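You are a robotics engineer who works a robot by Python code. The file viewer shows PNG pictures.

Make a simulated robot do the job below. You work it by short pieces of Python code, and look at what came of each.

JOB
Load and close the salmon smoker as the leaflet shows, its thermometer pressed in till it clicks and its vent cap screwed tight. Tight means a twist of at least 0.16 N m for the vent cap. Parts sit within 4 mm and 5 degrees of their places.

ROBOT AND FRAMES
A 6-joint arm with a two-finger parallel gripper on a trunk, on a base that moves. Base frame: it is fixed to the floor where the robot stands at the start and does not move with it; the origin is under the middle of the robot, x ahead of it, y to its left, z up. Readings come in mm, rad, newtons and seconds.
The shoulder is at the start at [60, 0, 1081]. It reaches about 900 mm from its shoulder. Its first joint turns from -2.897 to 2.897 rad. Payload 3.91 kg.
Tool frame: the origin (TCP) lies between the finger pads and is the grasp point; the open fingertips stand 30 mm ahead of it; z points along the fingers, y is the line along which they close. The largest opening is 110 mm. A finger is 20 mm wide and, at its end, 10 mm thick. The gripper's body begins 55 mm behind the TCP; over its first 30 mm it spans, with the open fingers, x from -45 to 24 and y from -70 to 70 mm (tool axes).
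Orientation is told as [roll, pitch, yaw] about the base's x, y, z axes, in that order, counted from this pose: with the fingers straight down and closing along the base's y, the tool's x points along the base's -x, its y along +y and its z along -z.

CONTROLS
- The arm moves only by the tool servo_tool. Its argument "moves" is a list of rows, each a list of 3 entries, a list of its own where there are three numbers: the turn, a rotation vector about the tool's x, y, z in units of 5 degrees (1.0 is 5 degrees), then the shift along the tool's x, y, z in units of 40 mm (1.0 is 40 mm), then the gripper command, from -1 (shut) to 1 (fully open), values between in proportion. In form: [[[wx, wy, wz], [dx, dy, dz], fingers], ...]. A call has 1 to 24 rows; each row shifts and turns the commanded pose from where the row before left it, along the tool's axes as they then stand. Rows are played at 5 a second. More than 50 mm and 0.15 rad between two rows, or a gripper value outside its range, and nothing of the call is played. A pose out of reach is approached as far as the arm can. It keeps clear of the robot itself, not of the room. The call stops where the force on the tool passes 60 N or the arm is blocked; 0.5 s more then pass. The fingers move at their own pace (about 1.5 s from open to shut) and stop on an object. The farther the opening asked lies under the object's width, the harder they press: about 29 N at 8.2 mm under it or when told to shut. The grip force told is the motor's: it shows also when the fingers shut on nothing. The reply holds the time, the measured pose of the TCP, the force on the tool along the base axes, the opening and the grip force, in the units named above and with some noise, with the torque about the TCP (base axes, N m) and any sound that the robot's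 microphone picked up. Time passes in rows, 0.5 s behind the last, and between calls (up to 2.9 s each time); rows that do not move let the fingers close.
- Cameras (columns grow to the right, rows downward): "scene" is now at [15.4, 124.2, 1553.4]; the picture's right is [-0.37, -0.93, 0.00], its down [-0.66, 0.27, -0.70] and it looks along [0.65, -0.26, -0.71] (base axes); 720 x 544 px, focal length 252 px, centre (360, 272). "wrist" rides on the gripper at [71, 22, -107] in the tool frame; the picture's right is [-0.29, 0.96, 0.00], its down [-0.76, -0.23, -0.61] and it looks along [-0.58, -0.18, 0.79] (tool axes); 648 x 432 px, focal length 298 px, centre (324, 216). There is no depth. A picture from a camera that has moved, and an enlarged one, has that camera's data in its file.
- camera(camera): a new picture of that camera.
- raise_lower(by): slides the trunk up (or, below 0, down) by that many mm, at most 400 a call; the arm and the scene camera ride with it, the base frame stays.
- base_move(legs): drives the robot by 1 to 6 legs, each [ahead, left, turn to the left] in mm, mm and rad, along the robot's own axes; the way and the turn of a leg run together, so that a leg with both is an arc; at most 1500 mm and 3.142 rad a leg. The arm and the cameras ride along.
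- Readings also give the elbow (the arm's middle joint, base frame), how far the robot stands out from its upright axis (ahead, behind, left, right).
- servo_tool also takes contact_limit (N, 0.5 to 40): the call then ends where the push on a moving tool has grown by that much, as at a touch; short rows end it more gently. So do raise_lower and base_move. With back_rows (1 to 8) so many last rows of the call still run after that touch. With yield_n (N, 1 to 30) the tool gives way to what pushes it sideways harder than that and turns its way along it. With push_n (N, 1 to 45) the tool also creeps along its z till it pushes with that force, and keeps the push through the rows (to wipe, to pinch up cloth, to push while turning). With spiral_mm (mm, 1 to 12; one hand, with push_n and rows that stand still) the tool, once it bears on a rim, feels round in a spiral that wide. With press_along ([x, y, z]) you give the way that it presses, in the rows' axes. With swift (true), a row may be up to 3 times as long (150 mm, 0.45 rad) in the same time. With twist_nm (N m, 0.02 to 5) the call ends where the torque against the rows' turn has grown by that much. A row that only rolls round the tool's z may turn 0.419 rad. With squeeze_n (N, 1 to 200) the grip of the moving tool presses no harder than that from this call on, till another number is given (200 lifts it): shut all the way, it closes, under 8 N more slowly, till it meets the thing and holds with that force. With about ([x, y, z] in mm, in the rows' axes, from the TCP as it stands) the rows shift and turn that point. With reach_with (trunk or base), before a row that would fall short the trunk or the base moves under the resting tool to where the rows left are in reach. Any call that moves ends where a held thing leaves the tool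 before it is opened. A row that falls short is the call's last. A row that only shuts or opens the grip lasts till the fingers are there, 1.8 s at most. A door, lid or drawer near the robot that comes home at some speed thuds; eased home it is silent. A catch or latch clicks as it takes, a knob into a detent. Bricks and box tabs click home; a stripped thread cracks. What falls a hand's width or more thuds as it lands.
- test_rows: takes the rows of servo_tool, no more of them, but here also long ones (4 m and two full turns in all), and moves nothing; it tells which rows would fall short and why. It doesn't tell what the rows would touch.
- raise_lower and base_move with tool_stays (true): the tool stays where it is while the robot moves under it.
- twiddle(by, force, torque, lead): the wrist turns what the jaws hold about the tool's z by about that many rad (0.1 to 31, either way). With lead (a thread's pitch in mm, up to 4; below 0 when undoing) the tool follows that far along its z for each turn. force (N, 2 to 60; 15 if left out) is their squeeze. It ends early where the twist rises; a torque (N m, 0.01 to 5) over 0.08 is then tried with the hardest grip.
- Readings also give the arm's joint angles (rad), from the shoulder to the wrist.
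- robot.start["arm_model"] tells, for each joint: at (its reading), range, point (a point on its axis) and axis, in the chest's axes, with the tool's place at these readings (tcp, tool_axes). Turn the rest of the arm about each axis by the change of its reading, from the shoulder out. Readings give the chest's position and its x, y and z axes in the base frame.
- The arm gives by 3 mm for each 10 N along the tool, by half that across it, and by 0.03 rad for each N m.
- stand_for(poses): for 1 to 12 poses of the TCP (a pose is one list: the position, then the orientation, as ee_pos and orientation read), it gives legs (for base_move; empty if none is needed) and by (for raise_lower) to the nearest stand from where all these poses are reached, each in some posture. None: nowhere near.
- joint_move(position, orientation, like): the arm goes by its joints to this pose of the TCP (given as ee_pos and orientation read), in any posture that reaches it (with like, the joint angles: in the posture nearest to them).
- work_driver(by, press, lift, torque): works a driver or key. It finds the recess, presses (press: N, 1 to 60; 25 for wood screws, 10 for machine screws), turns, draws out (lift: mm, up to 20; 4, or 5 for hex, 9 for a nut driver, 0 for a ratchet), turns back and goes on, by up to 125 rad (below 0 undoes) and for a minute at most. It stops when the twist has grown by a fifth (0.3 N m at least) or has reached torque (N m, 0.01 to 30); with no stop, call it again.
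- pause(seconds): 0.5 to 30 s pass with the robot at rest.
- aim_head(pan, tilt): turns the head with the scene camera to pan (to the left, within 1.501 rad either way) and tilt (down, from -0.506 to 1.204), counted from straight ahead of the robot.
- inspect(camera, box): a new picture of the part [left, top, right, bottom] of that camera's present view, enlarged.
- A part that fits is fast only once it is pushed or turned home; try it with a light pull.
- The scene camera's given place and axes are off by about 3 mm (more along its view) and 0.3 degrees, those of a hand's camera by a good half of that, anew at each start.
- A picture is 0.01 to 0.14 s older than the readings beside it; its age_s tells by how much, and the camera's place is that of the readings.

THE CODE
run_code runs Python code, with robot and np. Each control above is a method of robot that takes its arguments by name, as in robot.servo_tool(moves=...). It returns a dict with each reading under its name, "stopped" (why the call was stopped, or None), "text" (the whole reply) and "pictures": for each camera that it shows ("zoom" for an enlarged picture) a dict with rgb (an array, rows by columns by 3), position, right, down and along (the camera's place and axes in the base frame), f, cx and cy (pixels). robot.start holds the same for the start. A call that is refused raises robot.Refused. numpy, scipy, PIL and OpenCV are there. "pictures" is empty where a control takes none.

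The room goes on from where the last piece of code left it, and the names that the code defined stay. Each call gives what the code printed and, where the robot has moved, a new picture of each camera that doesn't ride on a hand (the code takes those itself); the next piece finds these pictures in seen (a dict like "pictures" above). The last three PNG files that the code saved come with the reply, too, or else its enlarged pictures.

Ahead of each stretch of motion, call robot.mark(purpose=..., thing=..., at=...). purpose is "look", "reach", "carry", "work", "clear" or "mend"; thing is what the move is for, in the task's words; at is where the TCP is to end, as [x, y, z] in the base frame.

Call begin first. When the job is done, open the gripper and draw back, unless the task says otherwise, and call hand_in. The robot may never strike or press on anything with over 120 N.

Request:
begin()

```text
The code runs in /workdir/runs/start0.
time: 0.0
ee_pos: [333.1, 302.1, 1189.2]
orientation: [-0.001, 0.0, 0.0]
force: [-0.3, 0.2, 0.3]
torque: [-0.04, -0.02, -0.03]
grip_width: 109.9
grip_force: 0.0
joint angles: [-0.836, 0.281, 0.0, 1.333, 0.0, 1.527, 0.836]
elbow: [107.9, 52.9, 1439.6]
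trunk travel left (down, up): [-521.0, 69.0]
robot x, y, heading: [-2.8, -1.3, -0.001]
stands out: [387.0, 296.0, 373.0, 296.0]
chest position: [0.3, 1.5, 1080.7]
chest axes: [[1.0, 0.0, -0.0002], [0.0, 1.0, -0.001], [0.0002, 0.001, 1.0]]
head pan, tilt: [-0.384, 0.794]
at 0 s; pictures: scene
```

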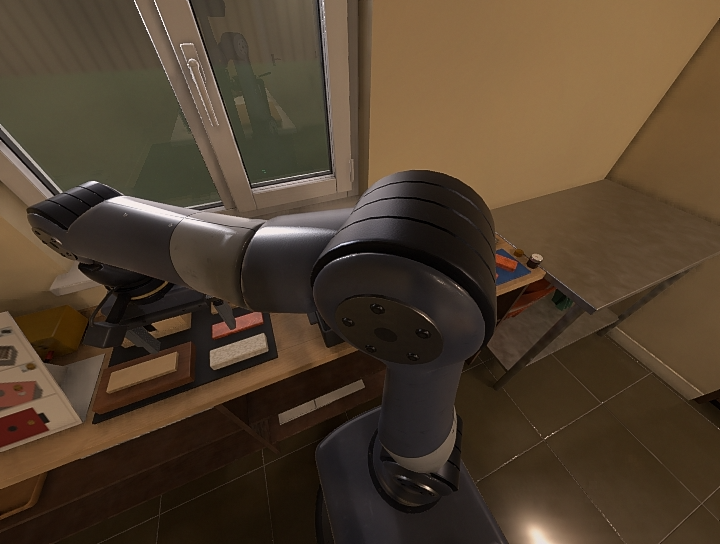

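```python
import json
from PIL import Image
s=robot.start
for k,v in s.items():
    if k not in('pictures',): print(k, v)
print({k:{a:b for a,b in v.items() if a!='rgb'} for k,v in s['pictures'].items()})
r=robot.camera(camera='wrist')
print(r['text'])
Image.fromarray(r['pictures']['wrist']['rgb']).save('w.png')
r=robot.inspect(camera='scene',box=[0,280,160,480])
Image.fromarray(r['pictures']['zoom']['rgb']).save('z.png')
print({a:b for a,b in r['pictures']['zoom'].items() if a!='rgb'}, r['pictures']['zoom']['rgb'].shape)
```

```text
stopped None
text time: 0.0
ee_pos: [333.1, 302.1, 1189.2]
orientation: [-0.001, 0.0, 0.0]
force: [-0.3, 0.2, 0.3]
torque: [-0.04, -0.02, -0.03]
grip_width: 109.9
grip_force: 0.0
joint angles: [-0.836, 0.281, 0.0, 1.333, 0.0, 1.527, 0.836]
elbow: [107.9, 52.9, 1439.6]
trunk travel left (down, up): [-521.0, 69.0]
robot x, y, heading: [-2.8, -1.3, -0.001]
stands out: [387.0, 296.0, 373.0, 296.0]
chest position: [0.3, 1.5, 1080.7]
chest axes: [[1.0, 0.0, -0.0002], [0.0, 1.0, -0.001], [0.0002, 0.001, 1.0]]
head pan, tilt: [-0.384, 0.794]
time 0.0
ee_pos [333.1, 302.1, 1189.2]
orientation [-0.001, 0.0, 0.0]
force [-0.3, 0.2, 0.3]
torque [-0.04, -0.02, -0.03]
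grip_width 109.9
grip_force 0.0
joint angles [-0.836, 0.281, 0.0, 1.333, 0.0, 1.527, 0.836]
elbow [107.9, 52.9, 1439.6]
trunk travel left (down, up) [-521.0, 69.0]
robot x, y, heading [-2.8, -1.3, -0.001]
stands out [387.0, 296.0, 373.0, 296.0]
chest position [0.3, 1.5, 1080.7]
chest axes [[1.0, 0.0, -0.0002], [0.0, 1.0, -0.001], [0.0002, 0.001, 1.0]]
head pan, tilt [-0.384, 0.794]
arm_model {'at': [-0.83654, 0.28082, 0.0, 1.33396, 0.0, 1.52681, 0.83671], 'range': [[-2.86234, 2.86234], [-1.46608, 2.05949], [0.0, 0.0], [0.03491, 2.6529], [-2.86234, 2.86234], [-2.00713, 2.00713], [-3.00197, 3.00197]], 'point': [[59.8, -0.9, -165.5], [59.7, -1.1, 0.2], [80.0, 21.3, 105.1], [107.9, 52.0, 358.3], [179.0, 130.8, 323.7], [332.0, 300.3, 313.9], [332.0, 300.4, 243.9]], 'axis': [[0.0002, 0.001, -1.0], [-0.7424, 0.67, 0.0005], [0.0, 0.0, 0.0], [-0.7424, 0.67, 0.0005], [0.6693, 0.7417, -0.043], [-0.7424, 0.67, 0.0005], [0.0002, 0.001, -1.0]], 'slides': [False, False, False, False, False, False, False], 'tcp': [332.0, 300.5, 108.9], 'tool_axes': [[-1.0, 0.0002, -0.0002], [0.0002, 1.0, 0.001], [0.0002, 0.001, -1.0]]}
{'scene': {'position': array([  15.4,  124.2, 1553.4]), 'right': array([-0.3742, -0.9274,  0.001 ]), 'down': array([-0.6621,  0.2664, -0.7004]), 'along': array([ 0.6493, -0.2628, -0.7137]), 'f': 252.5, 'cx': 360.0, 'cy': 272.0, 'age_s': 0.034}, 'wrist': {'position': array([ 261. ,  324.8, 1295.4]), 'right': array([ 2.901e-01,  9.570e-01, -7.000e-04]), 'down': array([ 0.7603, -0.2301,  0.6075]), 'along': array([ 0.5812, -0.1767, -0.7943]), 'f': 298.2, 'cx': 324.0, 'cy': 216.0, 'age_s': 0.046}}
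taken
{'position': array([  15.4,  124.2, 1553.4]), 'right': array([-0.3742, -0.9274,  0.001 ]), 'down': array([-0.6621,  0.2664, -0.7004]), 'along': array([ 0.6493, -0.2628, -0.7137]), 'f': 686.9, 'cx': 979.2, 'cy': -21.8, 'age_s': 0.034} (544, 720, 3)
at 0 s; pictures: w.png, z.png
```

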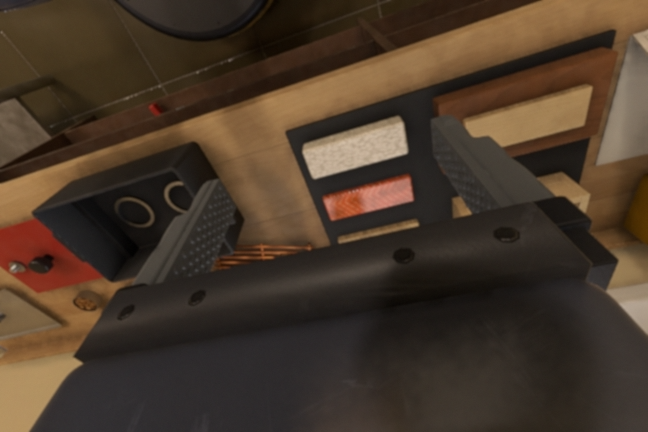

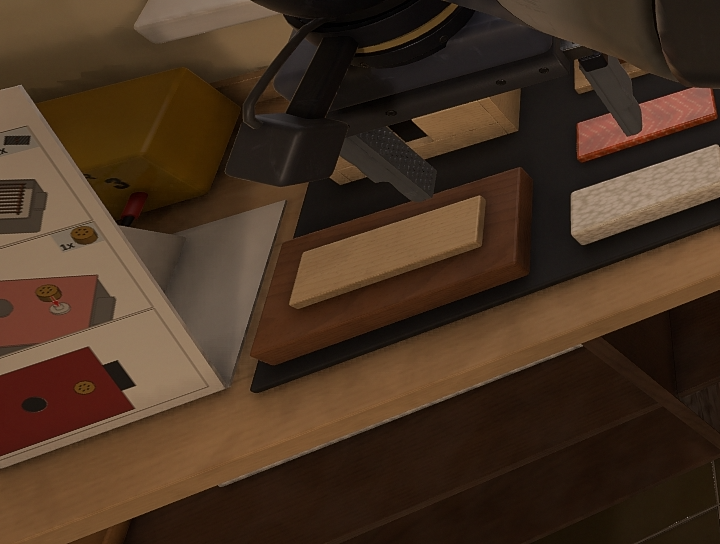

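```python
robot.mark(purpose='look',thing='leaflet',at=[333,302,1189])
r=robot.aim_head(pan=0.85,tilt=0.75)
print(r['text'])
```

```text
time: 1.8
ee_pos: [332.8, 302.3, 1189.0]
orientation: [-0.001, 0.0, 0.0]
force: [0.1, 0.3, -0.4]
torque: [-0.06, 0.01, 0.0]
grip_width: 109.9
grip_force: 0.1
joint angles: [-0.838, 0.281, 0.0, 1.333, 0.0, 1.527, 0.838]
elbow: [109.5, 56.4, 1438.4]
trunk travel left (down, up): [-521.0, 69.0]
robot x, y, heading: [-2.8, -1.3, -0.001]
stands out: [387.0, 296.0, 373.0, 296.0]
chest position: [0.2, 1.5, 1080.7]
chest axes: [[1.0, 0.0, -0.0002], [0.0, 1.0, -0.001], [0.0002, 0.001, 1.0]]
head pan, tilt: [0.85, 0.752]
at 2 s; pictures: scene
```

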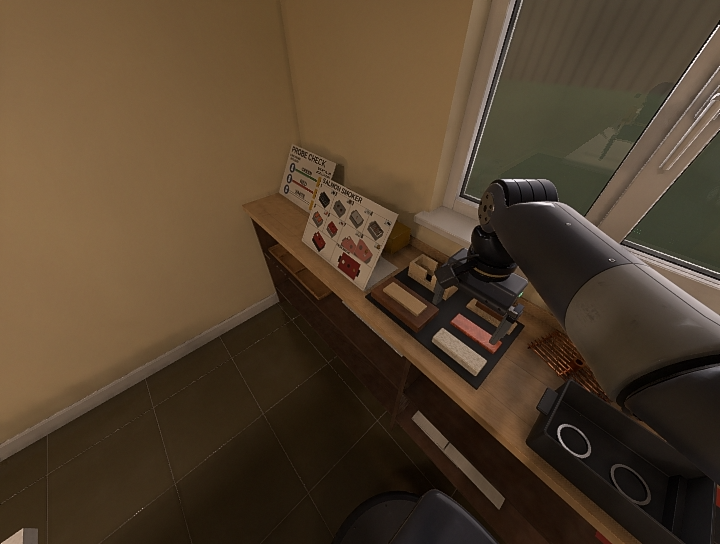

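```python
def zoom(box,name,cam='scene'):
    r=robot.inspect(camera=cam,box=box)
    p=r['pictures']['zoom']
    Image.fromarray(p['rgb']).save(name)
    return p
z1=zoom([290,170,410,295],'z1.png')
z2=zoom([265,135,355,215],'z2.png')
z3=zoom([360,240,540,390],'z3.png')
```

```text
at 2 s; pictures: z1.png, z2.png, z3.png
```

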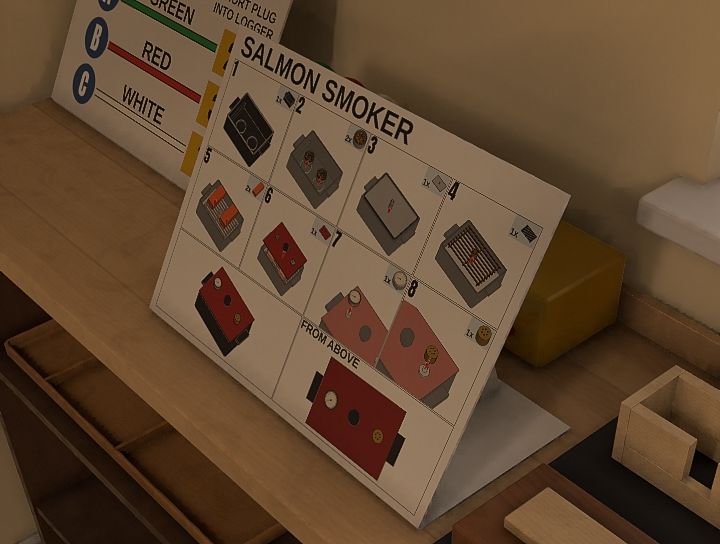

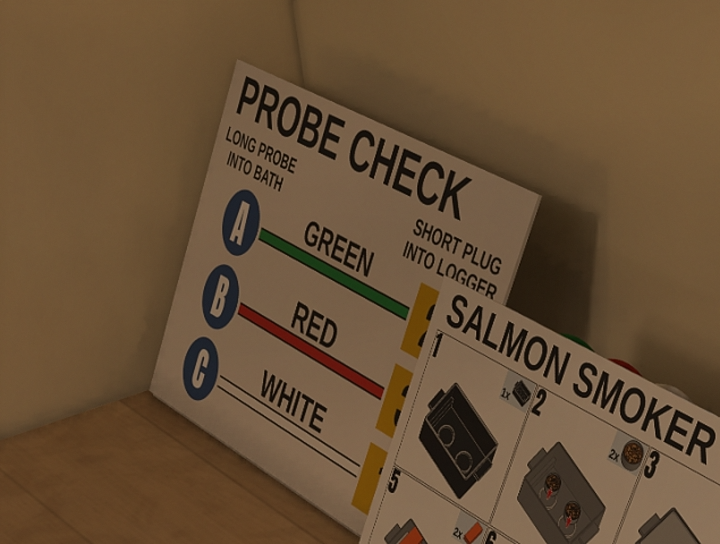

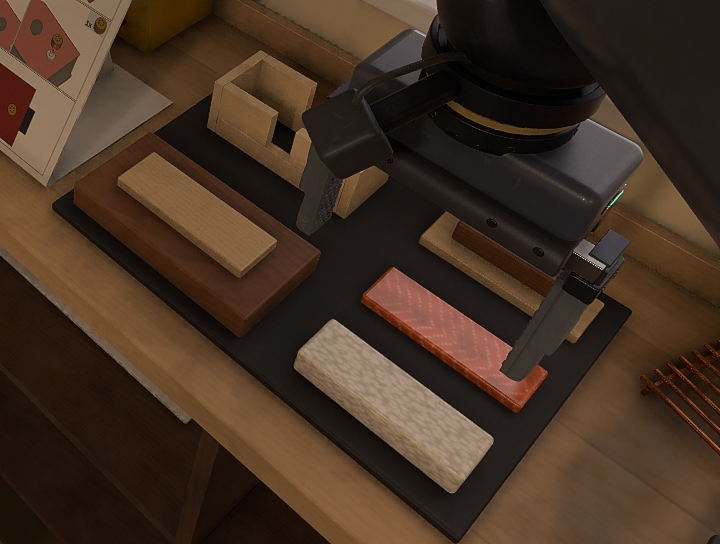

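```python
import cv2
def ray(p,u,v):
    d=p['along']+p['right']*(u-p['cx'])/p['f']+p['down']*(v-p['cy'])/p['f']
    return d/np.linalg.norm(d)
def proj(p,X):
    d=np.asarray(X,float)-p['position']
    z=d@p['along']
    return np.stack([p['cx']+p['f']*(d@p['right'])/z,p['cy']+p['f']*(d@p['down'])/z],-1)
def onz(p,u,v,z):
    d=ray(p,u,v); return p['position']+d*(z-p['position'][2])/d[2]
print(z1['f'])
src=np.float32([[238,26],[571,195],[419,528],[150,306]])
W,H=1600,1400
acc=0
for i in range(4):
    z=robot.inspect(camera='scene',box=[290,170,410,295])['pictures']['zoom']
    acc=acc+z['rgb'].astype(float)
acc/=4
M=cv2.getPerspectiveTransform(src,np.float32([[0,0],[W,0],[W,H],[0,H]]))
# 6x tiles
out=np.zeros((H,W,3));wt=np.zeros((H,W,1))
def K(p): return np.array([[p['f'],0,p['cx']],[0,p['f'],p['cy']],[0,0,1]])
for box in ([300,170,400,245],[300,215,400,290],[305,175,365,220],[345,195,405,240],[300,205,360,250],[330,225,390,270],[320,245,380,290]):
  for i in range(2):
    z=robot.inspect(camera='scene',box=box)['pictures']['zoom']
    Hm=M@K(z1)@np.linalg.inv(K(z))
    out+=cv2.warpPerspective(z['rgb'].astype(np.float32),Hm,(W,H),flags=cv2.INTER_CUBIC)
    wt+=cv2.warpPerspective(np.ones(z['rgb'].shape[:2],np.float32),Hm,(W,H),flags=cv2.INTER_CUBIC)[...,None]
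o=np.clip(out/np.maximum(wt,.01)*np.array([1.6,2.0,2.7]),0,255).astype(np.uint8)
Image.fromarray(o).save('leaf.png')
```

```text
1099.0
at 2 s; pictures: leaf.png
```

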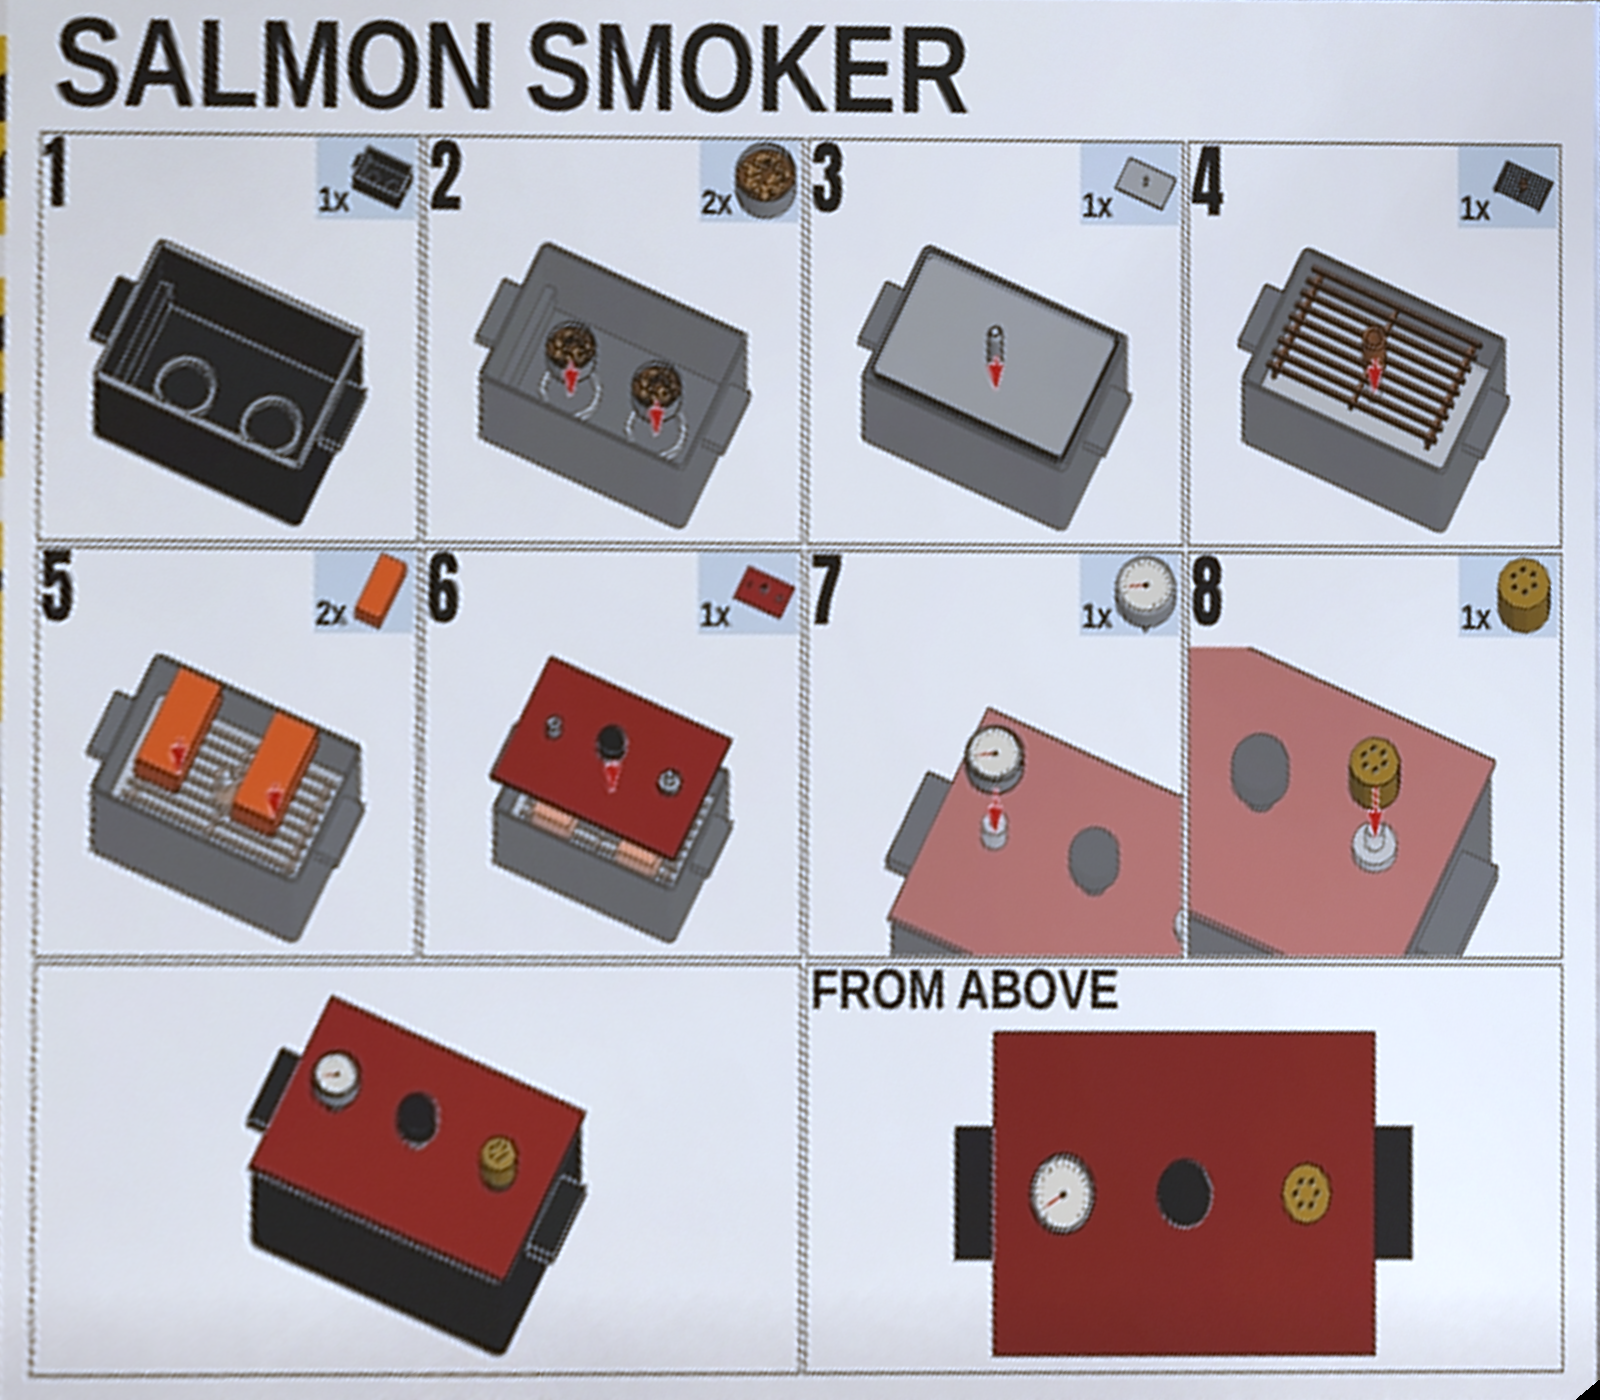

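```python
A0=robot.camera(camera='scene')['pictures']['scene']
A1=zoom([520,370,720,544],'z1.png')
A2=zoom([510,310,630,410],'z2.png')
print(A0['position'])
W0=robot.camera(camera='wrist')['pictures']['wrist']
W1=zoom([0,130,330,380],'z3.png','wrist')
robot.mark(purpose='look',thing='smoker parts',at=[333,302,1189])
r=robot.aim_head(pan=-0.9,tilt=0.8)
```

```text
[  -5.   216.7 1556.9]
at 4 s; pictures: scene, z1.png, z2.png, z3.png
```

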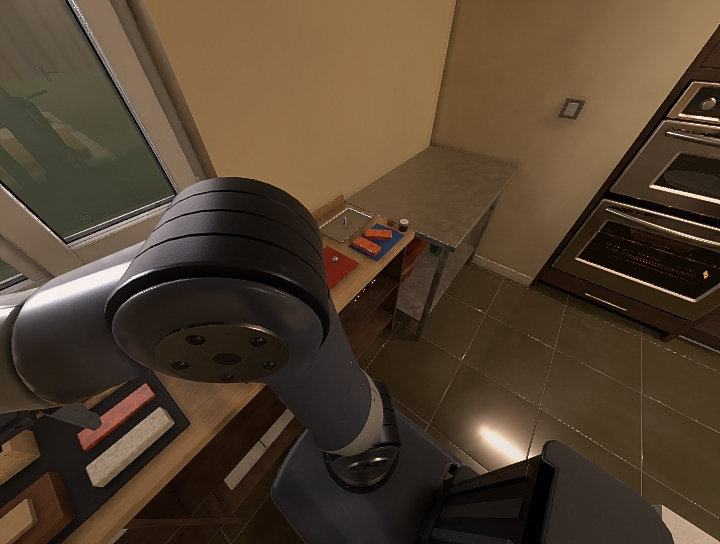

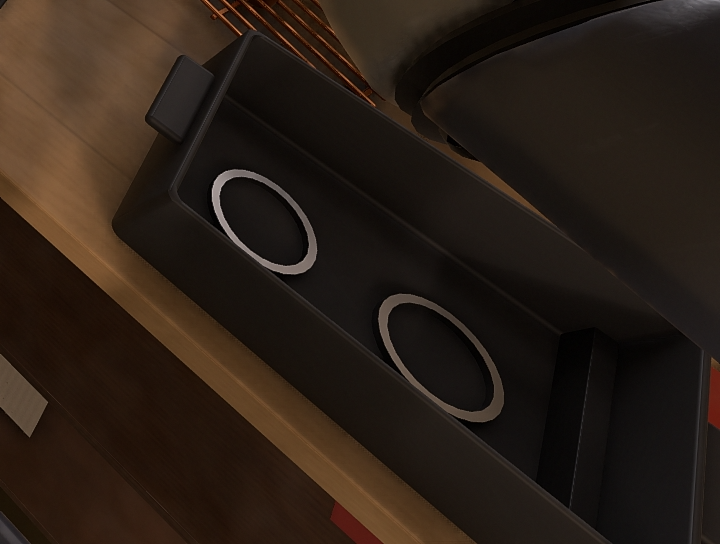

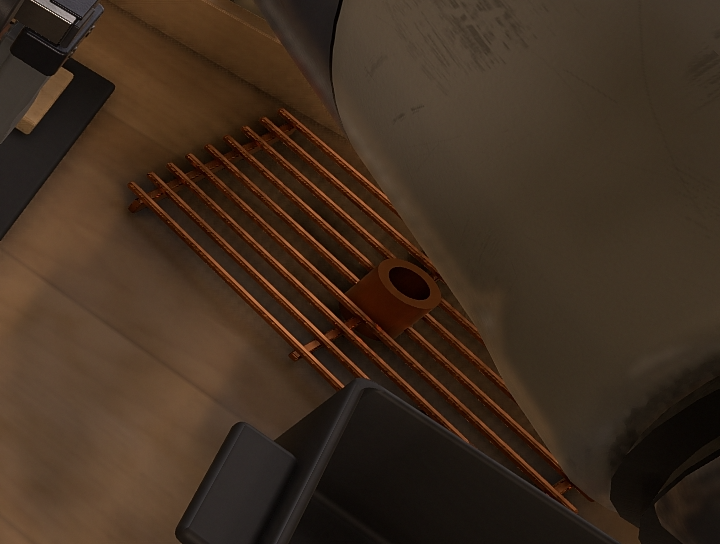

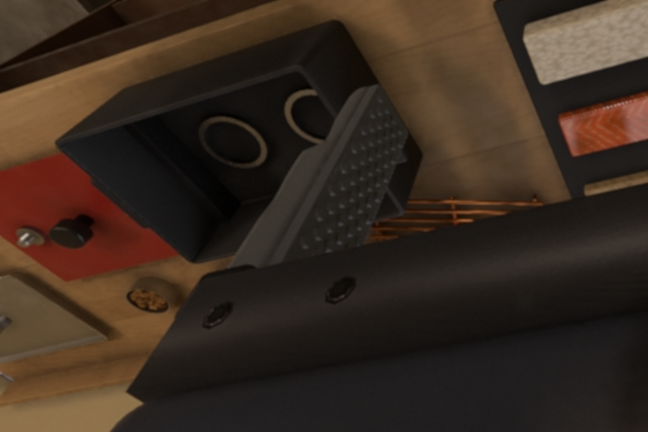

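```python
B0=seen['scene']
B1=zoom([305,195,435,300],'z1.png')
print(B0['position'])
def tri(obs):
    A=np.zeros((3,3));b=np.zeros(3)
    for p,u,v in obs:
        d=ray(p,u,v);P=np.eye(3)-np.outer(d,d);A+=P;b+=P@p['position']
    X=np.linalg.solve(A,b)
    res=[np.linalg.norm(np.cross(X-p['position'],ray(p,u,v))) for p,u,v in obs]
    return X.round(1),np.round(res,1)
print('ring R',tri([(A1,440,357),(W1,233,142)]))
print('box corner near-left top',tri([(A1,169,198),(W1,338,21)]))
print('mat corner',tri([(z3,457,542),(W1,497,1)]))
print('grate',tri([(A2,133,185),(W1,543,205)]))
```

```text
[  -9.4   91.2 1553.3]
ring R (array([470.4, -93.3, 870.8]), array([4.3, 4.3]))
box corner near-left top (array([385.8,  89.2, 916.2]), array([23.8, 23.8]))
mat corner (array([407.2, 222. , 870.9]), array([3.7, 3.7]))
grate (array([645. , 188.1, 873.4]), array([3.4, 3.4]))
at 4 s; pictures: z1.png
```

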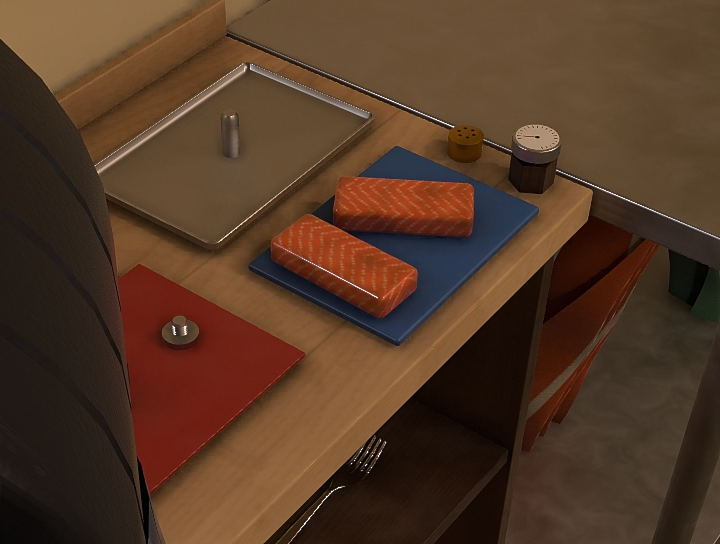

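```python
np.set_printoptions(precision=1,suppress=True)
for n,p,u,v,z in [('tray knob',B1,232,153,865),('cap',B1,465,152,860),('thermo',B1,532,182,860),('fil1',B1,345,258,890),('fil2',B1,404,194,890),('vent',B1,181,333,870),('lidc1',B1,305,354,868),('lidc2',B1,139,264,868),('counter corner',B1,592,190,860),('counter edge',B1,195,543,860),('counter back',B1,226,36,860),('cup',W1,148,298,885),('knob',W1,70,234,895),('ringL',A1,264,221,870),('ringR',A1,440,357,870),('grate',A2,408,283,900),('edge',A1,0,178,860)]:
    print(n,onz(p,u,v,z))
```

```text
tray knob [ 654.7 -635.3  865. ]
cap [ 495.  -773.6  860. ]
thermo [ 423.4 -772.6  860. ]
fil1 [ 467.5 -556.8  890. ]
fil2 [ 479.6 -654.1  890. ]
vent [ 525.8 -426.4  870. ]
lidc1 [ 438.1 -469.1  868. ]
lidc2 [ 609.9 -467.8  868. ]
counter corner [ 376.  -795.3  860. ]
counter edge [ 386.9 -286.8  860. ]
counter back [ 797.4 -791.   860. ]
cup [ 639.8 -346.5  885. ]
knob [ 510.3 -326.3  895. ]
ringL [474.7   8.5 870. ]
ringR [475.9 -96.2 870. ]
grate [671.8  72.7 900. ]
edge [359.1 151.3 860. ]
at 4 s; pictures: none, as the robot has not moved
```

```python
poses=[[672,73,915,0,0,0],[672,73,1050,0,0,0],[655,-635,915,0,0,0],[655,-635,1050,0,0,0],[423,-773,930,0,0,0],[495,-773,895,0,0,0],[475,8,900,0,0,0],[640,-346,900,0,0,0]]
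print(robot.stand_for(poses=poses))
print(robot.stand_for(poses=[poses[0],poses[2]]))
# cabinet front / floor
for u,v in [(396,322),(370,365)]: print(onz(B0,u,v,0))
print(onz(A0,278,302,0),onz(A0,330,362,0))
Z=zoom([200,330,460,544],'z1.png')
```

```text
{'stopped': None, 'text': 'legs: None\nby: None', 'legs': None, 'by': None, 'pictures': {}}
{'stopped': None, 'text': 'legs: [[75.0, -225.0, 0.0]]\nby: 0.0', 'legs': [[75.0, -225.0, 0.0]], 'by': 0.0, 'pictures': {}}
[ 417.1 -864.8    0. ]
[ 372.5 -493.3    0. ]
[ 366.7 1633.4    0. ] [377.  947.7   0. ]
at 4 s; pictures: scene, z1.png
```

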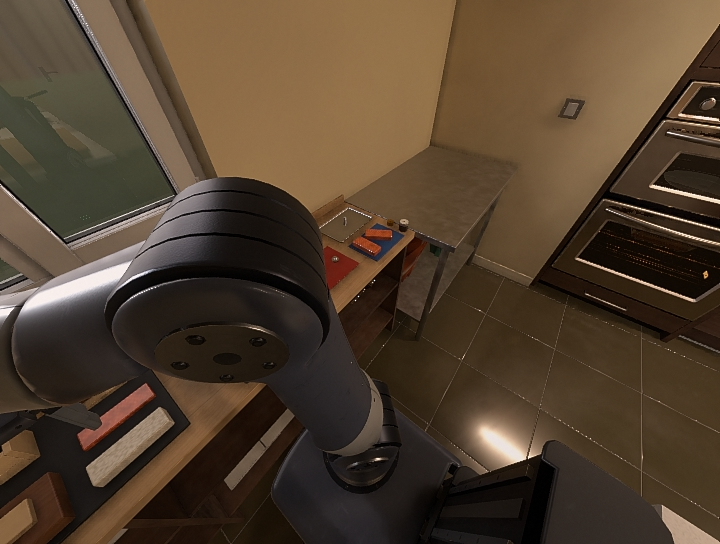

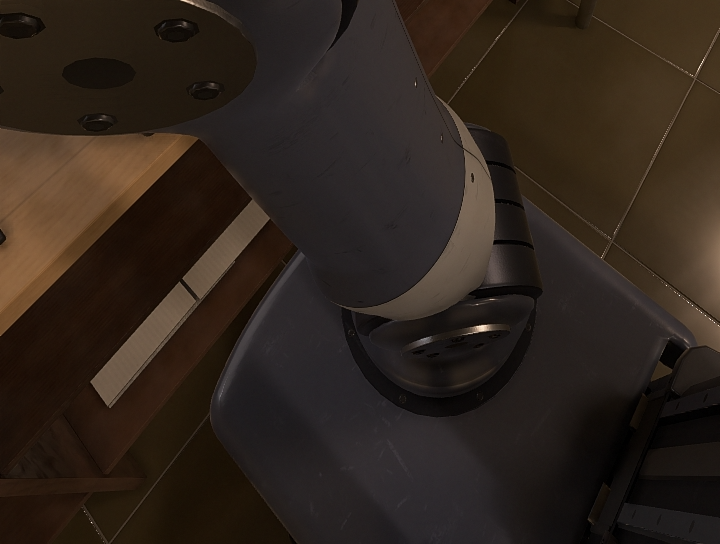

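```python
from scipy.spatial.transform import Rotation as Ro, Slerp
R0=np.diag([-1.,1,-1])
def Rof(o): return Ro.from_euler('xyz',o).as_matrix()@R0
last={}
def rep(r,full=False):
    global last
    last=r
    if full: print(r['text'])
    else:
        keep=[l for l in r['text'].split('\n') if not l.startswith(('elbow','trunk','robot x','stands','chest','head','joint'))]
        print(' | '.join(keep), '| STOP:',r['stopped'])
    return r
def save(p,name,gain=1.0):
    Image.fromarray(np.clip(255*(p['rgb']/255.)**(1/gain),0,255).astype(np.uint8)).save(name)
def zoom(box,name=None,cam='scene',gain=1.4,n=1):
    acc=0
    for i in range(n):
        p=robot.inspect(camera=cam,box=[int(round(b)) for b in box])['pictures']['zoom'];acc=acc+p['rgb'].astype(float)
    p['rgb']=(acc/n).round().astype(np.uint8)
    if name: save(p,name,gain)
    return p
def cam(c,name=None,gain=1.4):
    p=robot.camera(camera=c)['pictures'][c]
    if name: save(p,name,gain)
    return p
def zoomat(X,half,name=None,c='scene',gain=1.4,n=1):
    p=cam(c);u,v=proj(p,X);H,W=p['rgb'].shape[:2]
    hv=half*H/W
    u=np.clip(u,half,W-half);v=np.clip(v,hv,H-hv)
    return zoom([u-half,v-hv,u+half,v+hv],name,c,gain,n)
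# keep close-ups from this stand for stereo
B_cap=zoomat([460,-772,880],30);B_tray=zoomat([655,-635,870],45);B_fil=zoomat([475,-605,880],35);B_vent=zoomat([525,-426,870],35)
robot.mark(purpose='reach',thing='wood chip cup',at=[373,22,1189])
rep(robot.base_move(legs=[[40,-280,0]]),True)
rep(robot.aim_head(pan=0.3,tilt=0.9))
Wa=cam('wrist','w.png')
```

```text
time: 6.1
ee_pos: [372.0, 21.1, 1189.6]
orientation: [-0.004, 0.0, -0.004]
force: [-0.3, -0.2, -0.3]
torque: [0.0, 0.0, -0.06]
grip_width: 109.9
grip_force: 0.0
joint angles: [-0.838, 0.281, 0.0, 1.333, 0.0, 1.527, 0.838]
elbow: [146.5, -226.0, 1437.2]
trunk travel left (down, up): [-521.0, 69.0]
robot x, y, heading: [37.9, -281.0, -0.006]
stands out: [387.0, 296.0, 374.0, 296.0]
chest position: [39.7, -281.8, 1080.7]
chest axes: [[1.0, -0.003, -0.0002], [0.003, 1.0, -0.0013], [0.0002, 0.0013, 1.0]]
head pan, tilt: [-0.899, 0.798]
time: 7.9 | ee_pos: [372.1, 20.9, 1189.7] | orientation: [-0.004, 0.0, -0.004] | force: [-0.8, -0.5, -0.3] | torque: [-0.01, 0.02, 0.01] | grip_width: 109.9 | grip_force: 0.0 | STOP: None
at 8 s; pictures: scene, w.png
```

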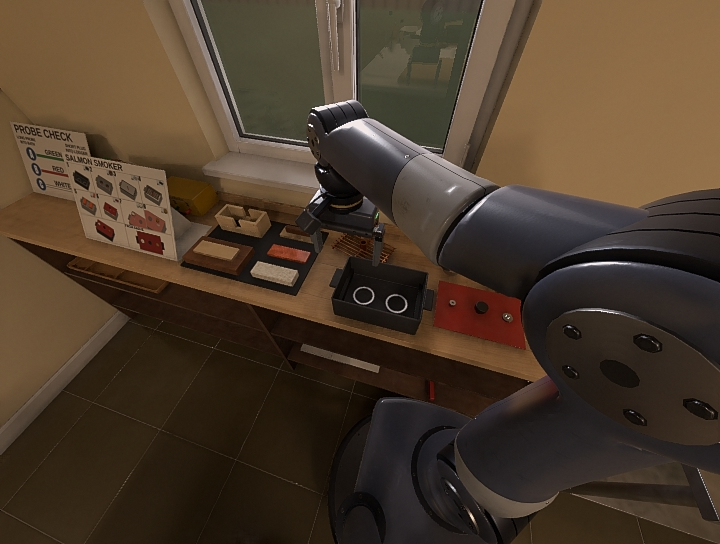

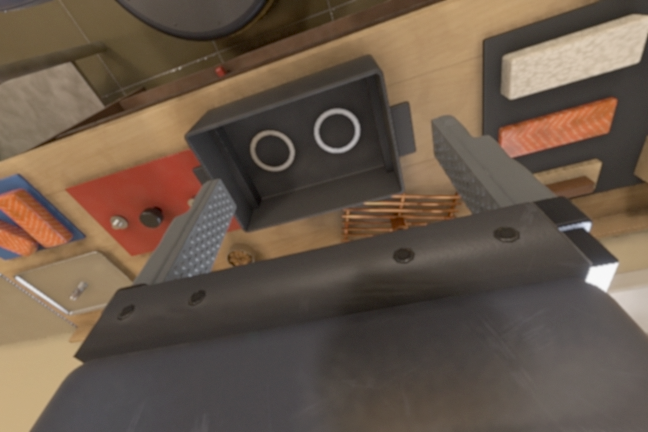

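```python
C0=seen['scene']
C_box=zoomat([475,-44,915],62,'z1.png',gain=1.8,n=3)
Wa_box=zoom([170,45,430,240],'z2.png','wrist',gain=1.6,n=3)
C_lid=zoomat([525,-335,875],55,'z3.png',n=3)
print(C0['position'],Wa['position'])
```

```text
[  51.5 -105.4 1545.1] [ 301.1   41.7 1296.1]
at 8 s; pictures: z1.png, z2.png, z3.png
```

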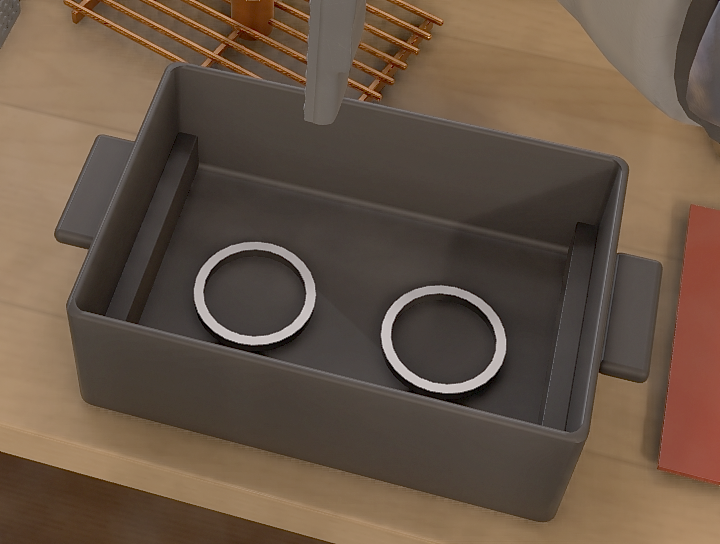

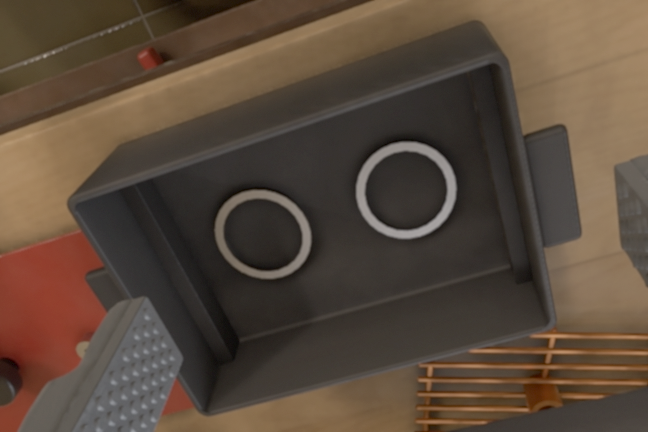

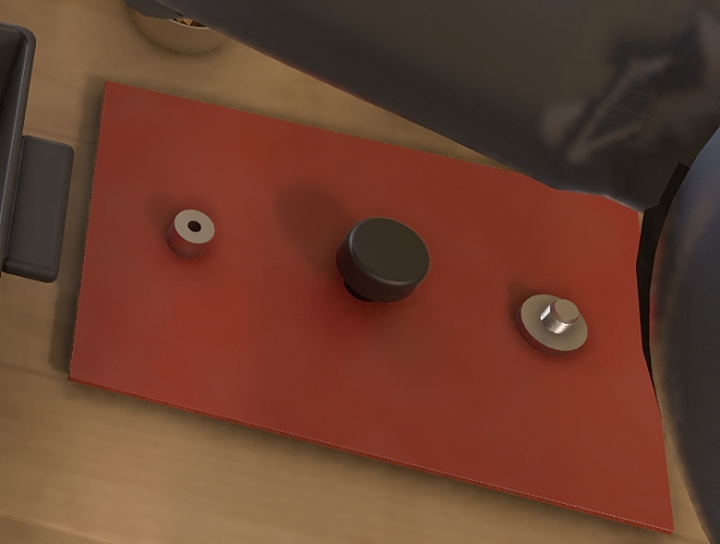

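```python
from scipy import ndimage as ndi
from scipy.optimize import least_squares
def ringpts(p,u,v,rmax):
    g=p['rgb'].astype(float).mean(2); inn=[];out=[]
    for a in np.linspace(0,2*np.pi,90,endpoint=False):
        rr=np.arange(5,rmax,0.25);pr=ndi.map_coordinates(g,[v+rr*np.sin(a),u+rr*np.cos(a)],order=1)
        i=pr.argmax();th=(pr[i]+np.median(pr[:40]))/2
        j=i
        while j>0 and pr[j]>th:j-=1
        k=i
        while k<len(rr)-1 and pr[k]>th:k+=1
        inn.append([u+rr[j]*np.cos(a)+.5,v+rr[j]*np.sin(a)+.5]);out.append([u+rr[k]*np.cos(a)+.5,v+rr[k]*np.sin(a)+.5])
    return np.array(inn),np.array(out)
def circ(p,pts,z):
    P=np.array([onz(p,u,v,z)[:2] for u,v in pts]);c=P.mean(0)
    s=least_squares(lambda x:np.linalg.norm(P-x[:2],axis=1)-x[2],[*c,20],loss='soft_l1',f_scale=.3)
    return s.x
RL=[];RR=[]
for p,L,Rr,rm in [(C_box,(255,293),(443,339),72),(Wa_box,(406,190),(263,234),62),(A1,(264,221),(440,357),85)]:
    for c,lst in((L,RL),(Rr,RR)):
        i,o=ringpts(p,*c,rm);a=circ(p,i,870);b=circ(p,o,870);print(a,b)
        lst.append((p,*proj(p,[*(a[:2]+b[:2])/2,870])))
for l in(RL,RR): print(tri(l[:2]),tri(l),tri([l[0],l[2]]))
print('NL',tri([(C_box,70,307),(Wa_box,503,59)]),tri([(C_box,70,307),(A1,173,195)]))
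print('NR',tri([(C_box,581,437),(Wa_box,73,203)]))
print('FL',tri([(C_box,173,66),(Wa_box,551,326)]),tri([(C_box,173,66),(A1,251,34)]))
print('FR',tri([(C_box,622,162),(Wa_box,204,412)]),tri([(C_box,622,162),(A1,705,348)]))
print('handle L',tri([(C_box,97,135),(Wa_box,581,238)]),tri([(C_box,55,231),(Wa_box,566,127)]))
print('ledge L far inner',tri([(C_box,197,137),(Wa_box,517,283)]),'ledge R',tri([(C_box,577,223),(Wa_box,234,359)]))
print('bottom',tri([(C_box,85,401),(Wa_box,480,22)]))
```

```text
[474.8  11.3  28.2] [474.8  11.3  33.5]
[476.6 -93.8  28.2] [476.6 -93.7  33.5]
[467.5   9.1  27.4] [467.6   9.1  33.3]
[469.  -94.7  27.4] [469.1 -94.6  33.3]
[475.3   9.1  28.1] [475.4   9.2  33.3]
[476.9 -95.7  28.2] [477.  -95.6  33.3]
(array([462. ,   9.3, 888. ]), array([1.8, 1.8])) (array([466.4,  10.6, 880.6]), array([1.9, 2.9, 2.2])) (array([471.9,  10.5, 874.8]), array([0., 0.]))
(array([466.9, -92.6, 881.4]), array([2.5, 2.5])) (array([468.3, -92.2, 880. ]), array([2.4, 3. , 1.8])) (array([474. , -93.8, 874.2]), array([0., 0.]))
NL (array([382.8,  76. , 963. ]), array([0.2, 0.2])) (array([388.2,  78.8, 953. ]), array([0.4, 0.4]))
NR (array([ 391.3, -163.8,  949.2]), array([2.6, 2.6]))
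FL (array([530.5,  75.1, 973.3]), array([1.6, 1.6])) (array([550.7,  81.6, 950.1]), array([0.9, 0.9]))
FR (array([ 549.2, -160. ,  953. ]), array([4.2, 4.2])) (array([ 545.3, -160.9,  956.2]), array([5.1, 5.1]))
handle L (array([483.9, 100.2, 963.3]), array([0.4, 0.4])) (array([423.7, 100.3, 959.2]), array([0.6, 0.6]))
ledge L far inner (array([531.1,  63.9, 917.1]), array([2.4, 2.4])) ledge R (array([ 546.8, -147.2,  898.4]), array([3.8, 3.8]))
bottom (array([381.7,  75.9, 874.5]), array([0.6, 0.6]))
at 8 s; pictures: none, as the robot has not moved
```

```python
F1=zoom([405,100,555,200],'z1.png','wrist',gain=1.6,n=4)
F2=zoom([130,170,280,270],'z2.png','wrist',gain=1.6,n=4)
C_hand=zoomat([372,21,1200],60,'z3.png',gain=1.8,n=3)
C_handpose=(np.array(last['ee_pos']),Rof(last['orientation']))
```

```text
at 8 s; pictures: z1.png, z2.png, z3.png
```

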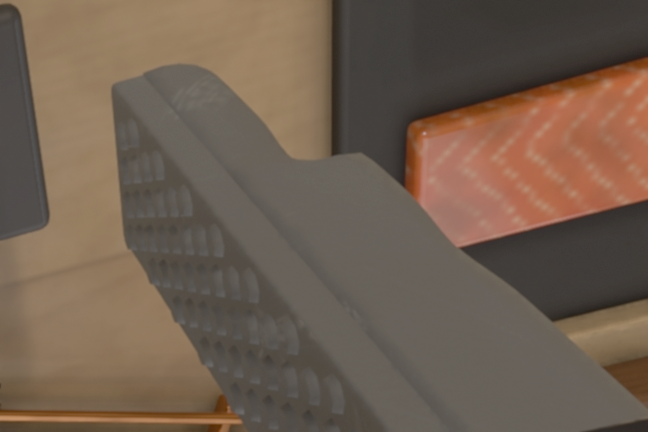

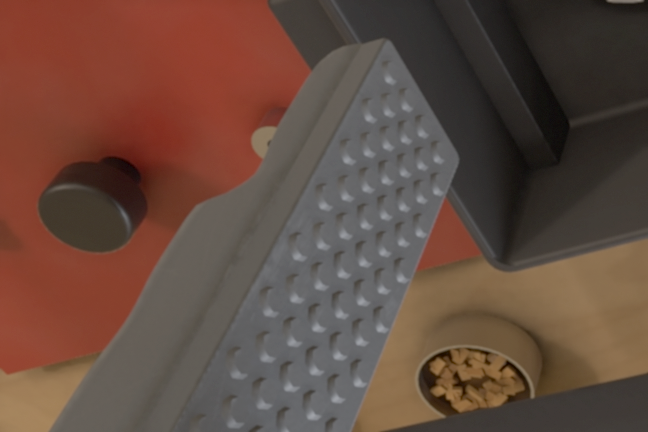

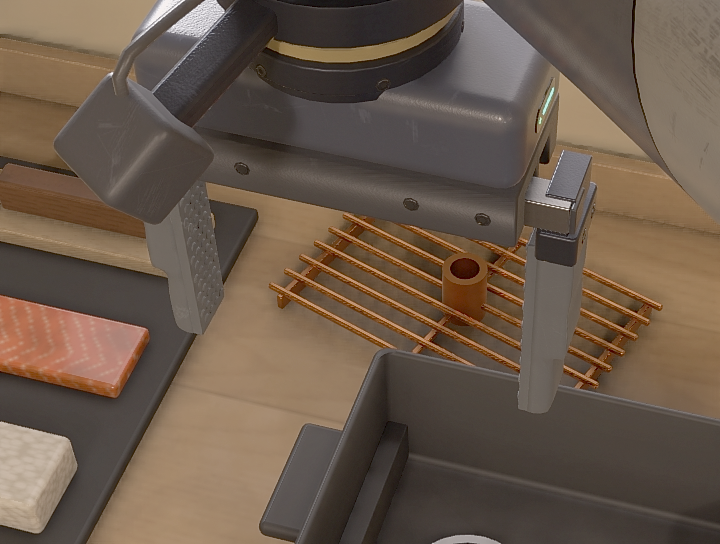

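```python
P,Rm=C_handpose
def totool(p,u,v,z,P,Rm):
    o=Rm.T@(p['position']-P);d=Rm.T@ray(p,u,v);return o+d*(z-o[2])/d[2]
print(Rm.T@(F1['position']-P))
for p,u,v in [(F1,111,85),(F1,125,247),(F2,388,38),(F2,459,160),(C_hand,201,335),(C_hand,223,296),(C_hand,518,409)]:
    print(totool(p,u,v,30,P,Rm))
r=robot.camera(camera='wrist');print(r.keys())
print(onz(F2,475,385,890),onz(F2,416,378,890),onz(F2,533,388,890), onz(W1,148,298,890))
print(tri([(F2,85,220),(C_lid,388,251)]))
for n,p,u,v,z in [('sock',C_lid,194,226,885),('vent',C_lid,564,310,885),('c1',C_lid,105,81,870),('c2',C_lid,69,376,870),('c3',C_lid,674,529,870),('grate',C_hand,465,268,905)]: print(n,onz(p,u,v,z))
print(tri([(C_hand,465,268),(A2,409,283)]),tri([(C_lid,564,310),(B1,179,320)]),tri([(C_lid,674,529),(B1,305,354)]))
```

```text
[  71.1   20.1 -106.5]
[10.9 53.3 30. ]
[-8.9 53.3 30. ]
[ 10.9 -55.3  30. ]
[ -8.1 -55.4  30. ]
[ 7.3 57.3 30. ]
[-12.2  57.2  30. ]
[  7.  -55.9  30. ]
dict_keys(['stopped', 'text', 'taken', 'pictures'])
[ 650.2 -236.6  890. ] [ 638.6 -259.7  890. ] [ 659.4 -212.5  890. ] [ 635.2 -338.3  890. ]
(array([ 516.4, -335.3,  902.4]), array([3.4, 3.4]))
sock [ 520.6 -256.8  885. ]
vent [ 524.6 -418.9  885. ]
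c1 [ 605.6 -210.6  870. ]
c2 [ 435.1 -212.9  870. ]
c3 [ 439.1 -464.3  870. ]
grate [668.   70.4 905. ]
(array([673.8,  72.1, 898.6]), array([0.2, 0.2])) (array([ 509.5, -409.3,  905.2]), array([0.5, 0.5])) (array([ 431.2, -458.6,  880.9]), array([1.4, 1.4]))
at 8 s; pictures: none, as the robot has not moved
```

```python
S=zoom([190,140,270,200],'z1.png',gain=1.5)
print(tri([(C0,203,168),(A0,414,215)]))
print(tri([(C0,339,72),(A0,662,165)]))
def state():
    return np.array(last['ee_pos'],float),Rof(last['orientation'])
GW=[110.]
def gcmd(w): return float(np.clip(w/55.-1,-1,1))
def plan(wps,ori=None,w=None,v=200.,blend=40.,acc=500.,P0=None,Rs=None,wspan=(0,1),rspan=(0,1),nmin=1):
    """smooth rows through waypoints (rounded corners), turning and opening on the way"""
    P,Rm=state()
    if P0 is not None:P=np.array(P0,float)
    if Rs is not None:Rm=Rs
    R1=Rm if ori is None else Rof(ori)
    pts=[P]+[np.array(q,float) for q in wps]
    dense=[pts[0]]
    for i in range(1,len(pts)-1):
        a,b,c=pts[i-1],pts[i],pts[i+1]
        la,lc=np.linalg.norm(a-b),np.linalg.norm(c-b)
        bl=blend[i-1] if isinstance(blend,(list,tuple)) else blend
        p0=b+(a-b)/la*min(bl,la*.5);p2=b+(c-b)/lc*min(bl,lc*.5)
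        for t in np.linspace(0,1,15): dense.append((1-t)**2*p0+2*t*(1-t)*b+t*t*p2)
    dense.append(pts[-1]);dense=np.array(dense)
    s=np.r_[0,np.cumsum(np.linalg.norm(np.diff(dense,axis=0),axis=1)+1e-9)];L=s[-1]
    rv=Ro.from_matrix(Rm.T@R1).as_rotvec();ang=np.linalg.norm(rv)
    ta=min(v/acc,np.sqrt(max(L,1e-3)/acc));T=max(L,1e-3)/(acc*ta)+ta
    n=max(int(np.ceil(T/.2)),nmin)
    while True:
        t=np.linspace(0,T,2001);vel=np.minimum(1,np.minimum(t,T-t)/ta);u=np.cumsum(vel);u/=u[-1]
        U=np.interp(np.linspace(0,T,n+1),t,u)
        UR=np.clip((U-rspan[0])/(rspan[1]-rspan[0]),0,1)
        if np.diff(UR).max()*ang<.14 and np.diff(U).max()*L<49: break
        n+=1
    rows=[];Pp,Rp=P,Rm;w0=GW[0];w1=w0 if w is None else w
    for k in range(1,n+1):
        Q=np.array([np.interp(U[k]*L,s,dense[:,j]) for j in range(3)]);Rk=Rm@Ro.from_rotvec(rv*UR[k]).as_matrix()
        g=w1 if U[k]>=wspan[0] else w0
        rows.append([(Ro.from_matrix(Rp.T@Rk).as_rotvec()/np.radians(5)).tolist(),(Rp.T@(Q-Pp)/40).tolist(),gcmd(g)])
        Pp,Rp=Q,Rk
    return rows,w1
def go(wps,ori=None,w=None,v=200.,blend=40.,hold=0,wspan=(0,1),rspan=(0,1),nmin=1,P0=None,Rs=None,**kw):
    rows,w1=plan(wps,ori,w,v,blend,wspan=wspan,rspan=rspan,nmin=nmin,P0=P0,Rs=Rs)
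    rows+=[[[0,0,0],[0,0,0],gcmd(w1)]]*hold
    GW[0]=w1
    for i in range(0,len(rows),24):
        r=rep(robot.servo_tool(moves=rows[i:i+24],**kw))
        if r['stopped']:break
    return r
def grip(w,n=1,**kw):
    GW[0]=w
    return rep(robot.servo_tool(moves=[[[0,0,0],[0,0,0],gcmd(w)]]*n,**kw))
rows,_=plan([[647,-237,985]],[0,0,0],80)
print(len(rows),robot.test_rows(moves=rows)['text'])
```

```text
(array([ 763.9,  757.2, 1020.7]), array([0., 0.]))
(array([ 862. ,  203.8, 1345.6]), array([4.8, 4.8]))
13 every row is in reach
at 8 s; pictures: scene, z1.png
```

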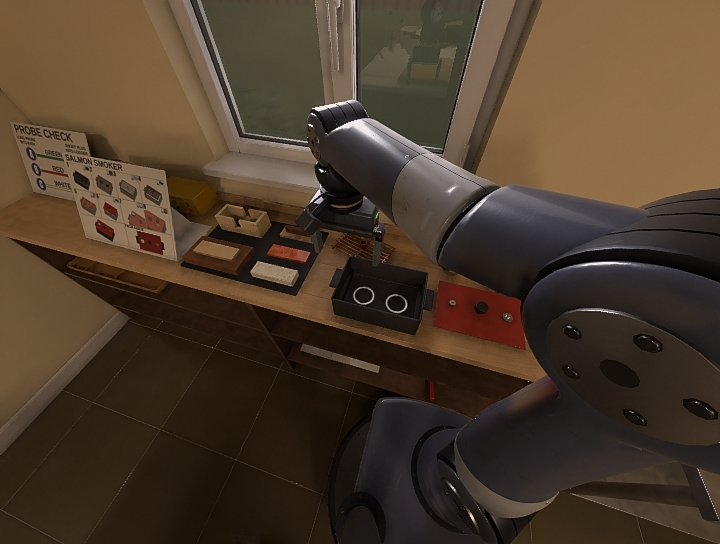

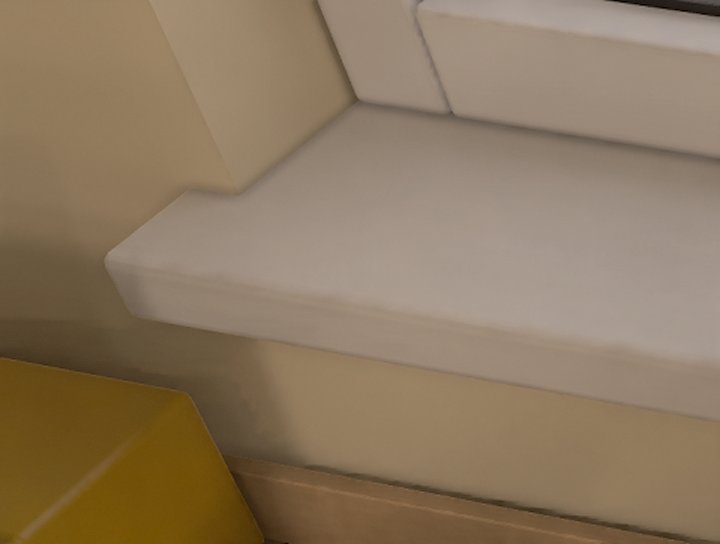

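```python
robot.mark(purpose='reach',thing='wood chip cup',at=[647,-237,905])
go([[600,-205,1060],[646,-236,970]],[0,0,0],80,blend=60)
Wb=cam('wrist','w.png')
D_cup=zoomat([640,-280,900],55,'z1.png',n=2);D_pose=state()
```

```text
time: 11.7 | ee_pos: [645.7, -235.9, 968.5] | orientation: [-0.006, 0.002, -0.004] | force: [-1.3, -0.2, -0.2] | torque: [0.0, 0.0, 0.02] | grip_width: 80.2 | grip_force: 0.0 | STOP: None
at 12 s; pictures: scene, w.png, z1.png
```

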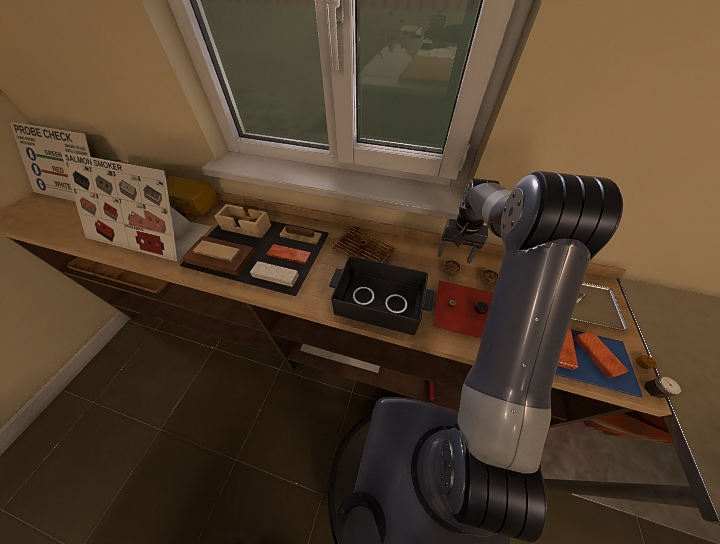

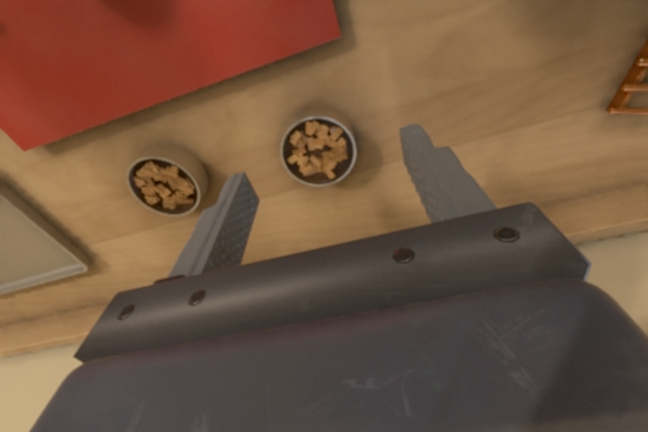

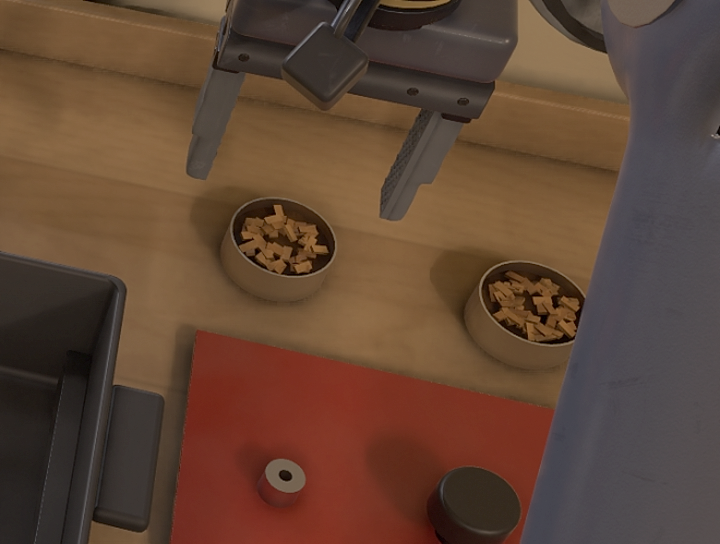

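```python
Wb_c=zoom([110,70,380,250],'z1.png','wrist',n=4)
D_grate=zoomat([672,72,880],42,'z2.png',n=3)
D_right=zoomat([470,-680,880],75,'z3.png',n=3)
D_tray=zoomat([655,-635,880],45,n=3)
D_th=zoomat([455,-770,890],40,n=3)
```

```text
at 12 s; pictures: z1.png, z2.png, z3.png
```

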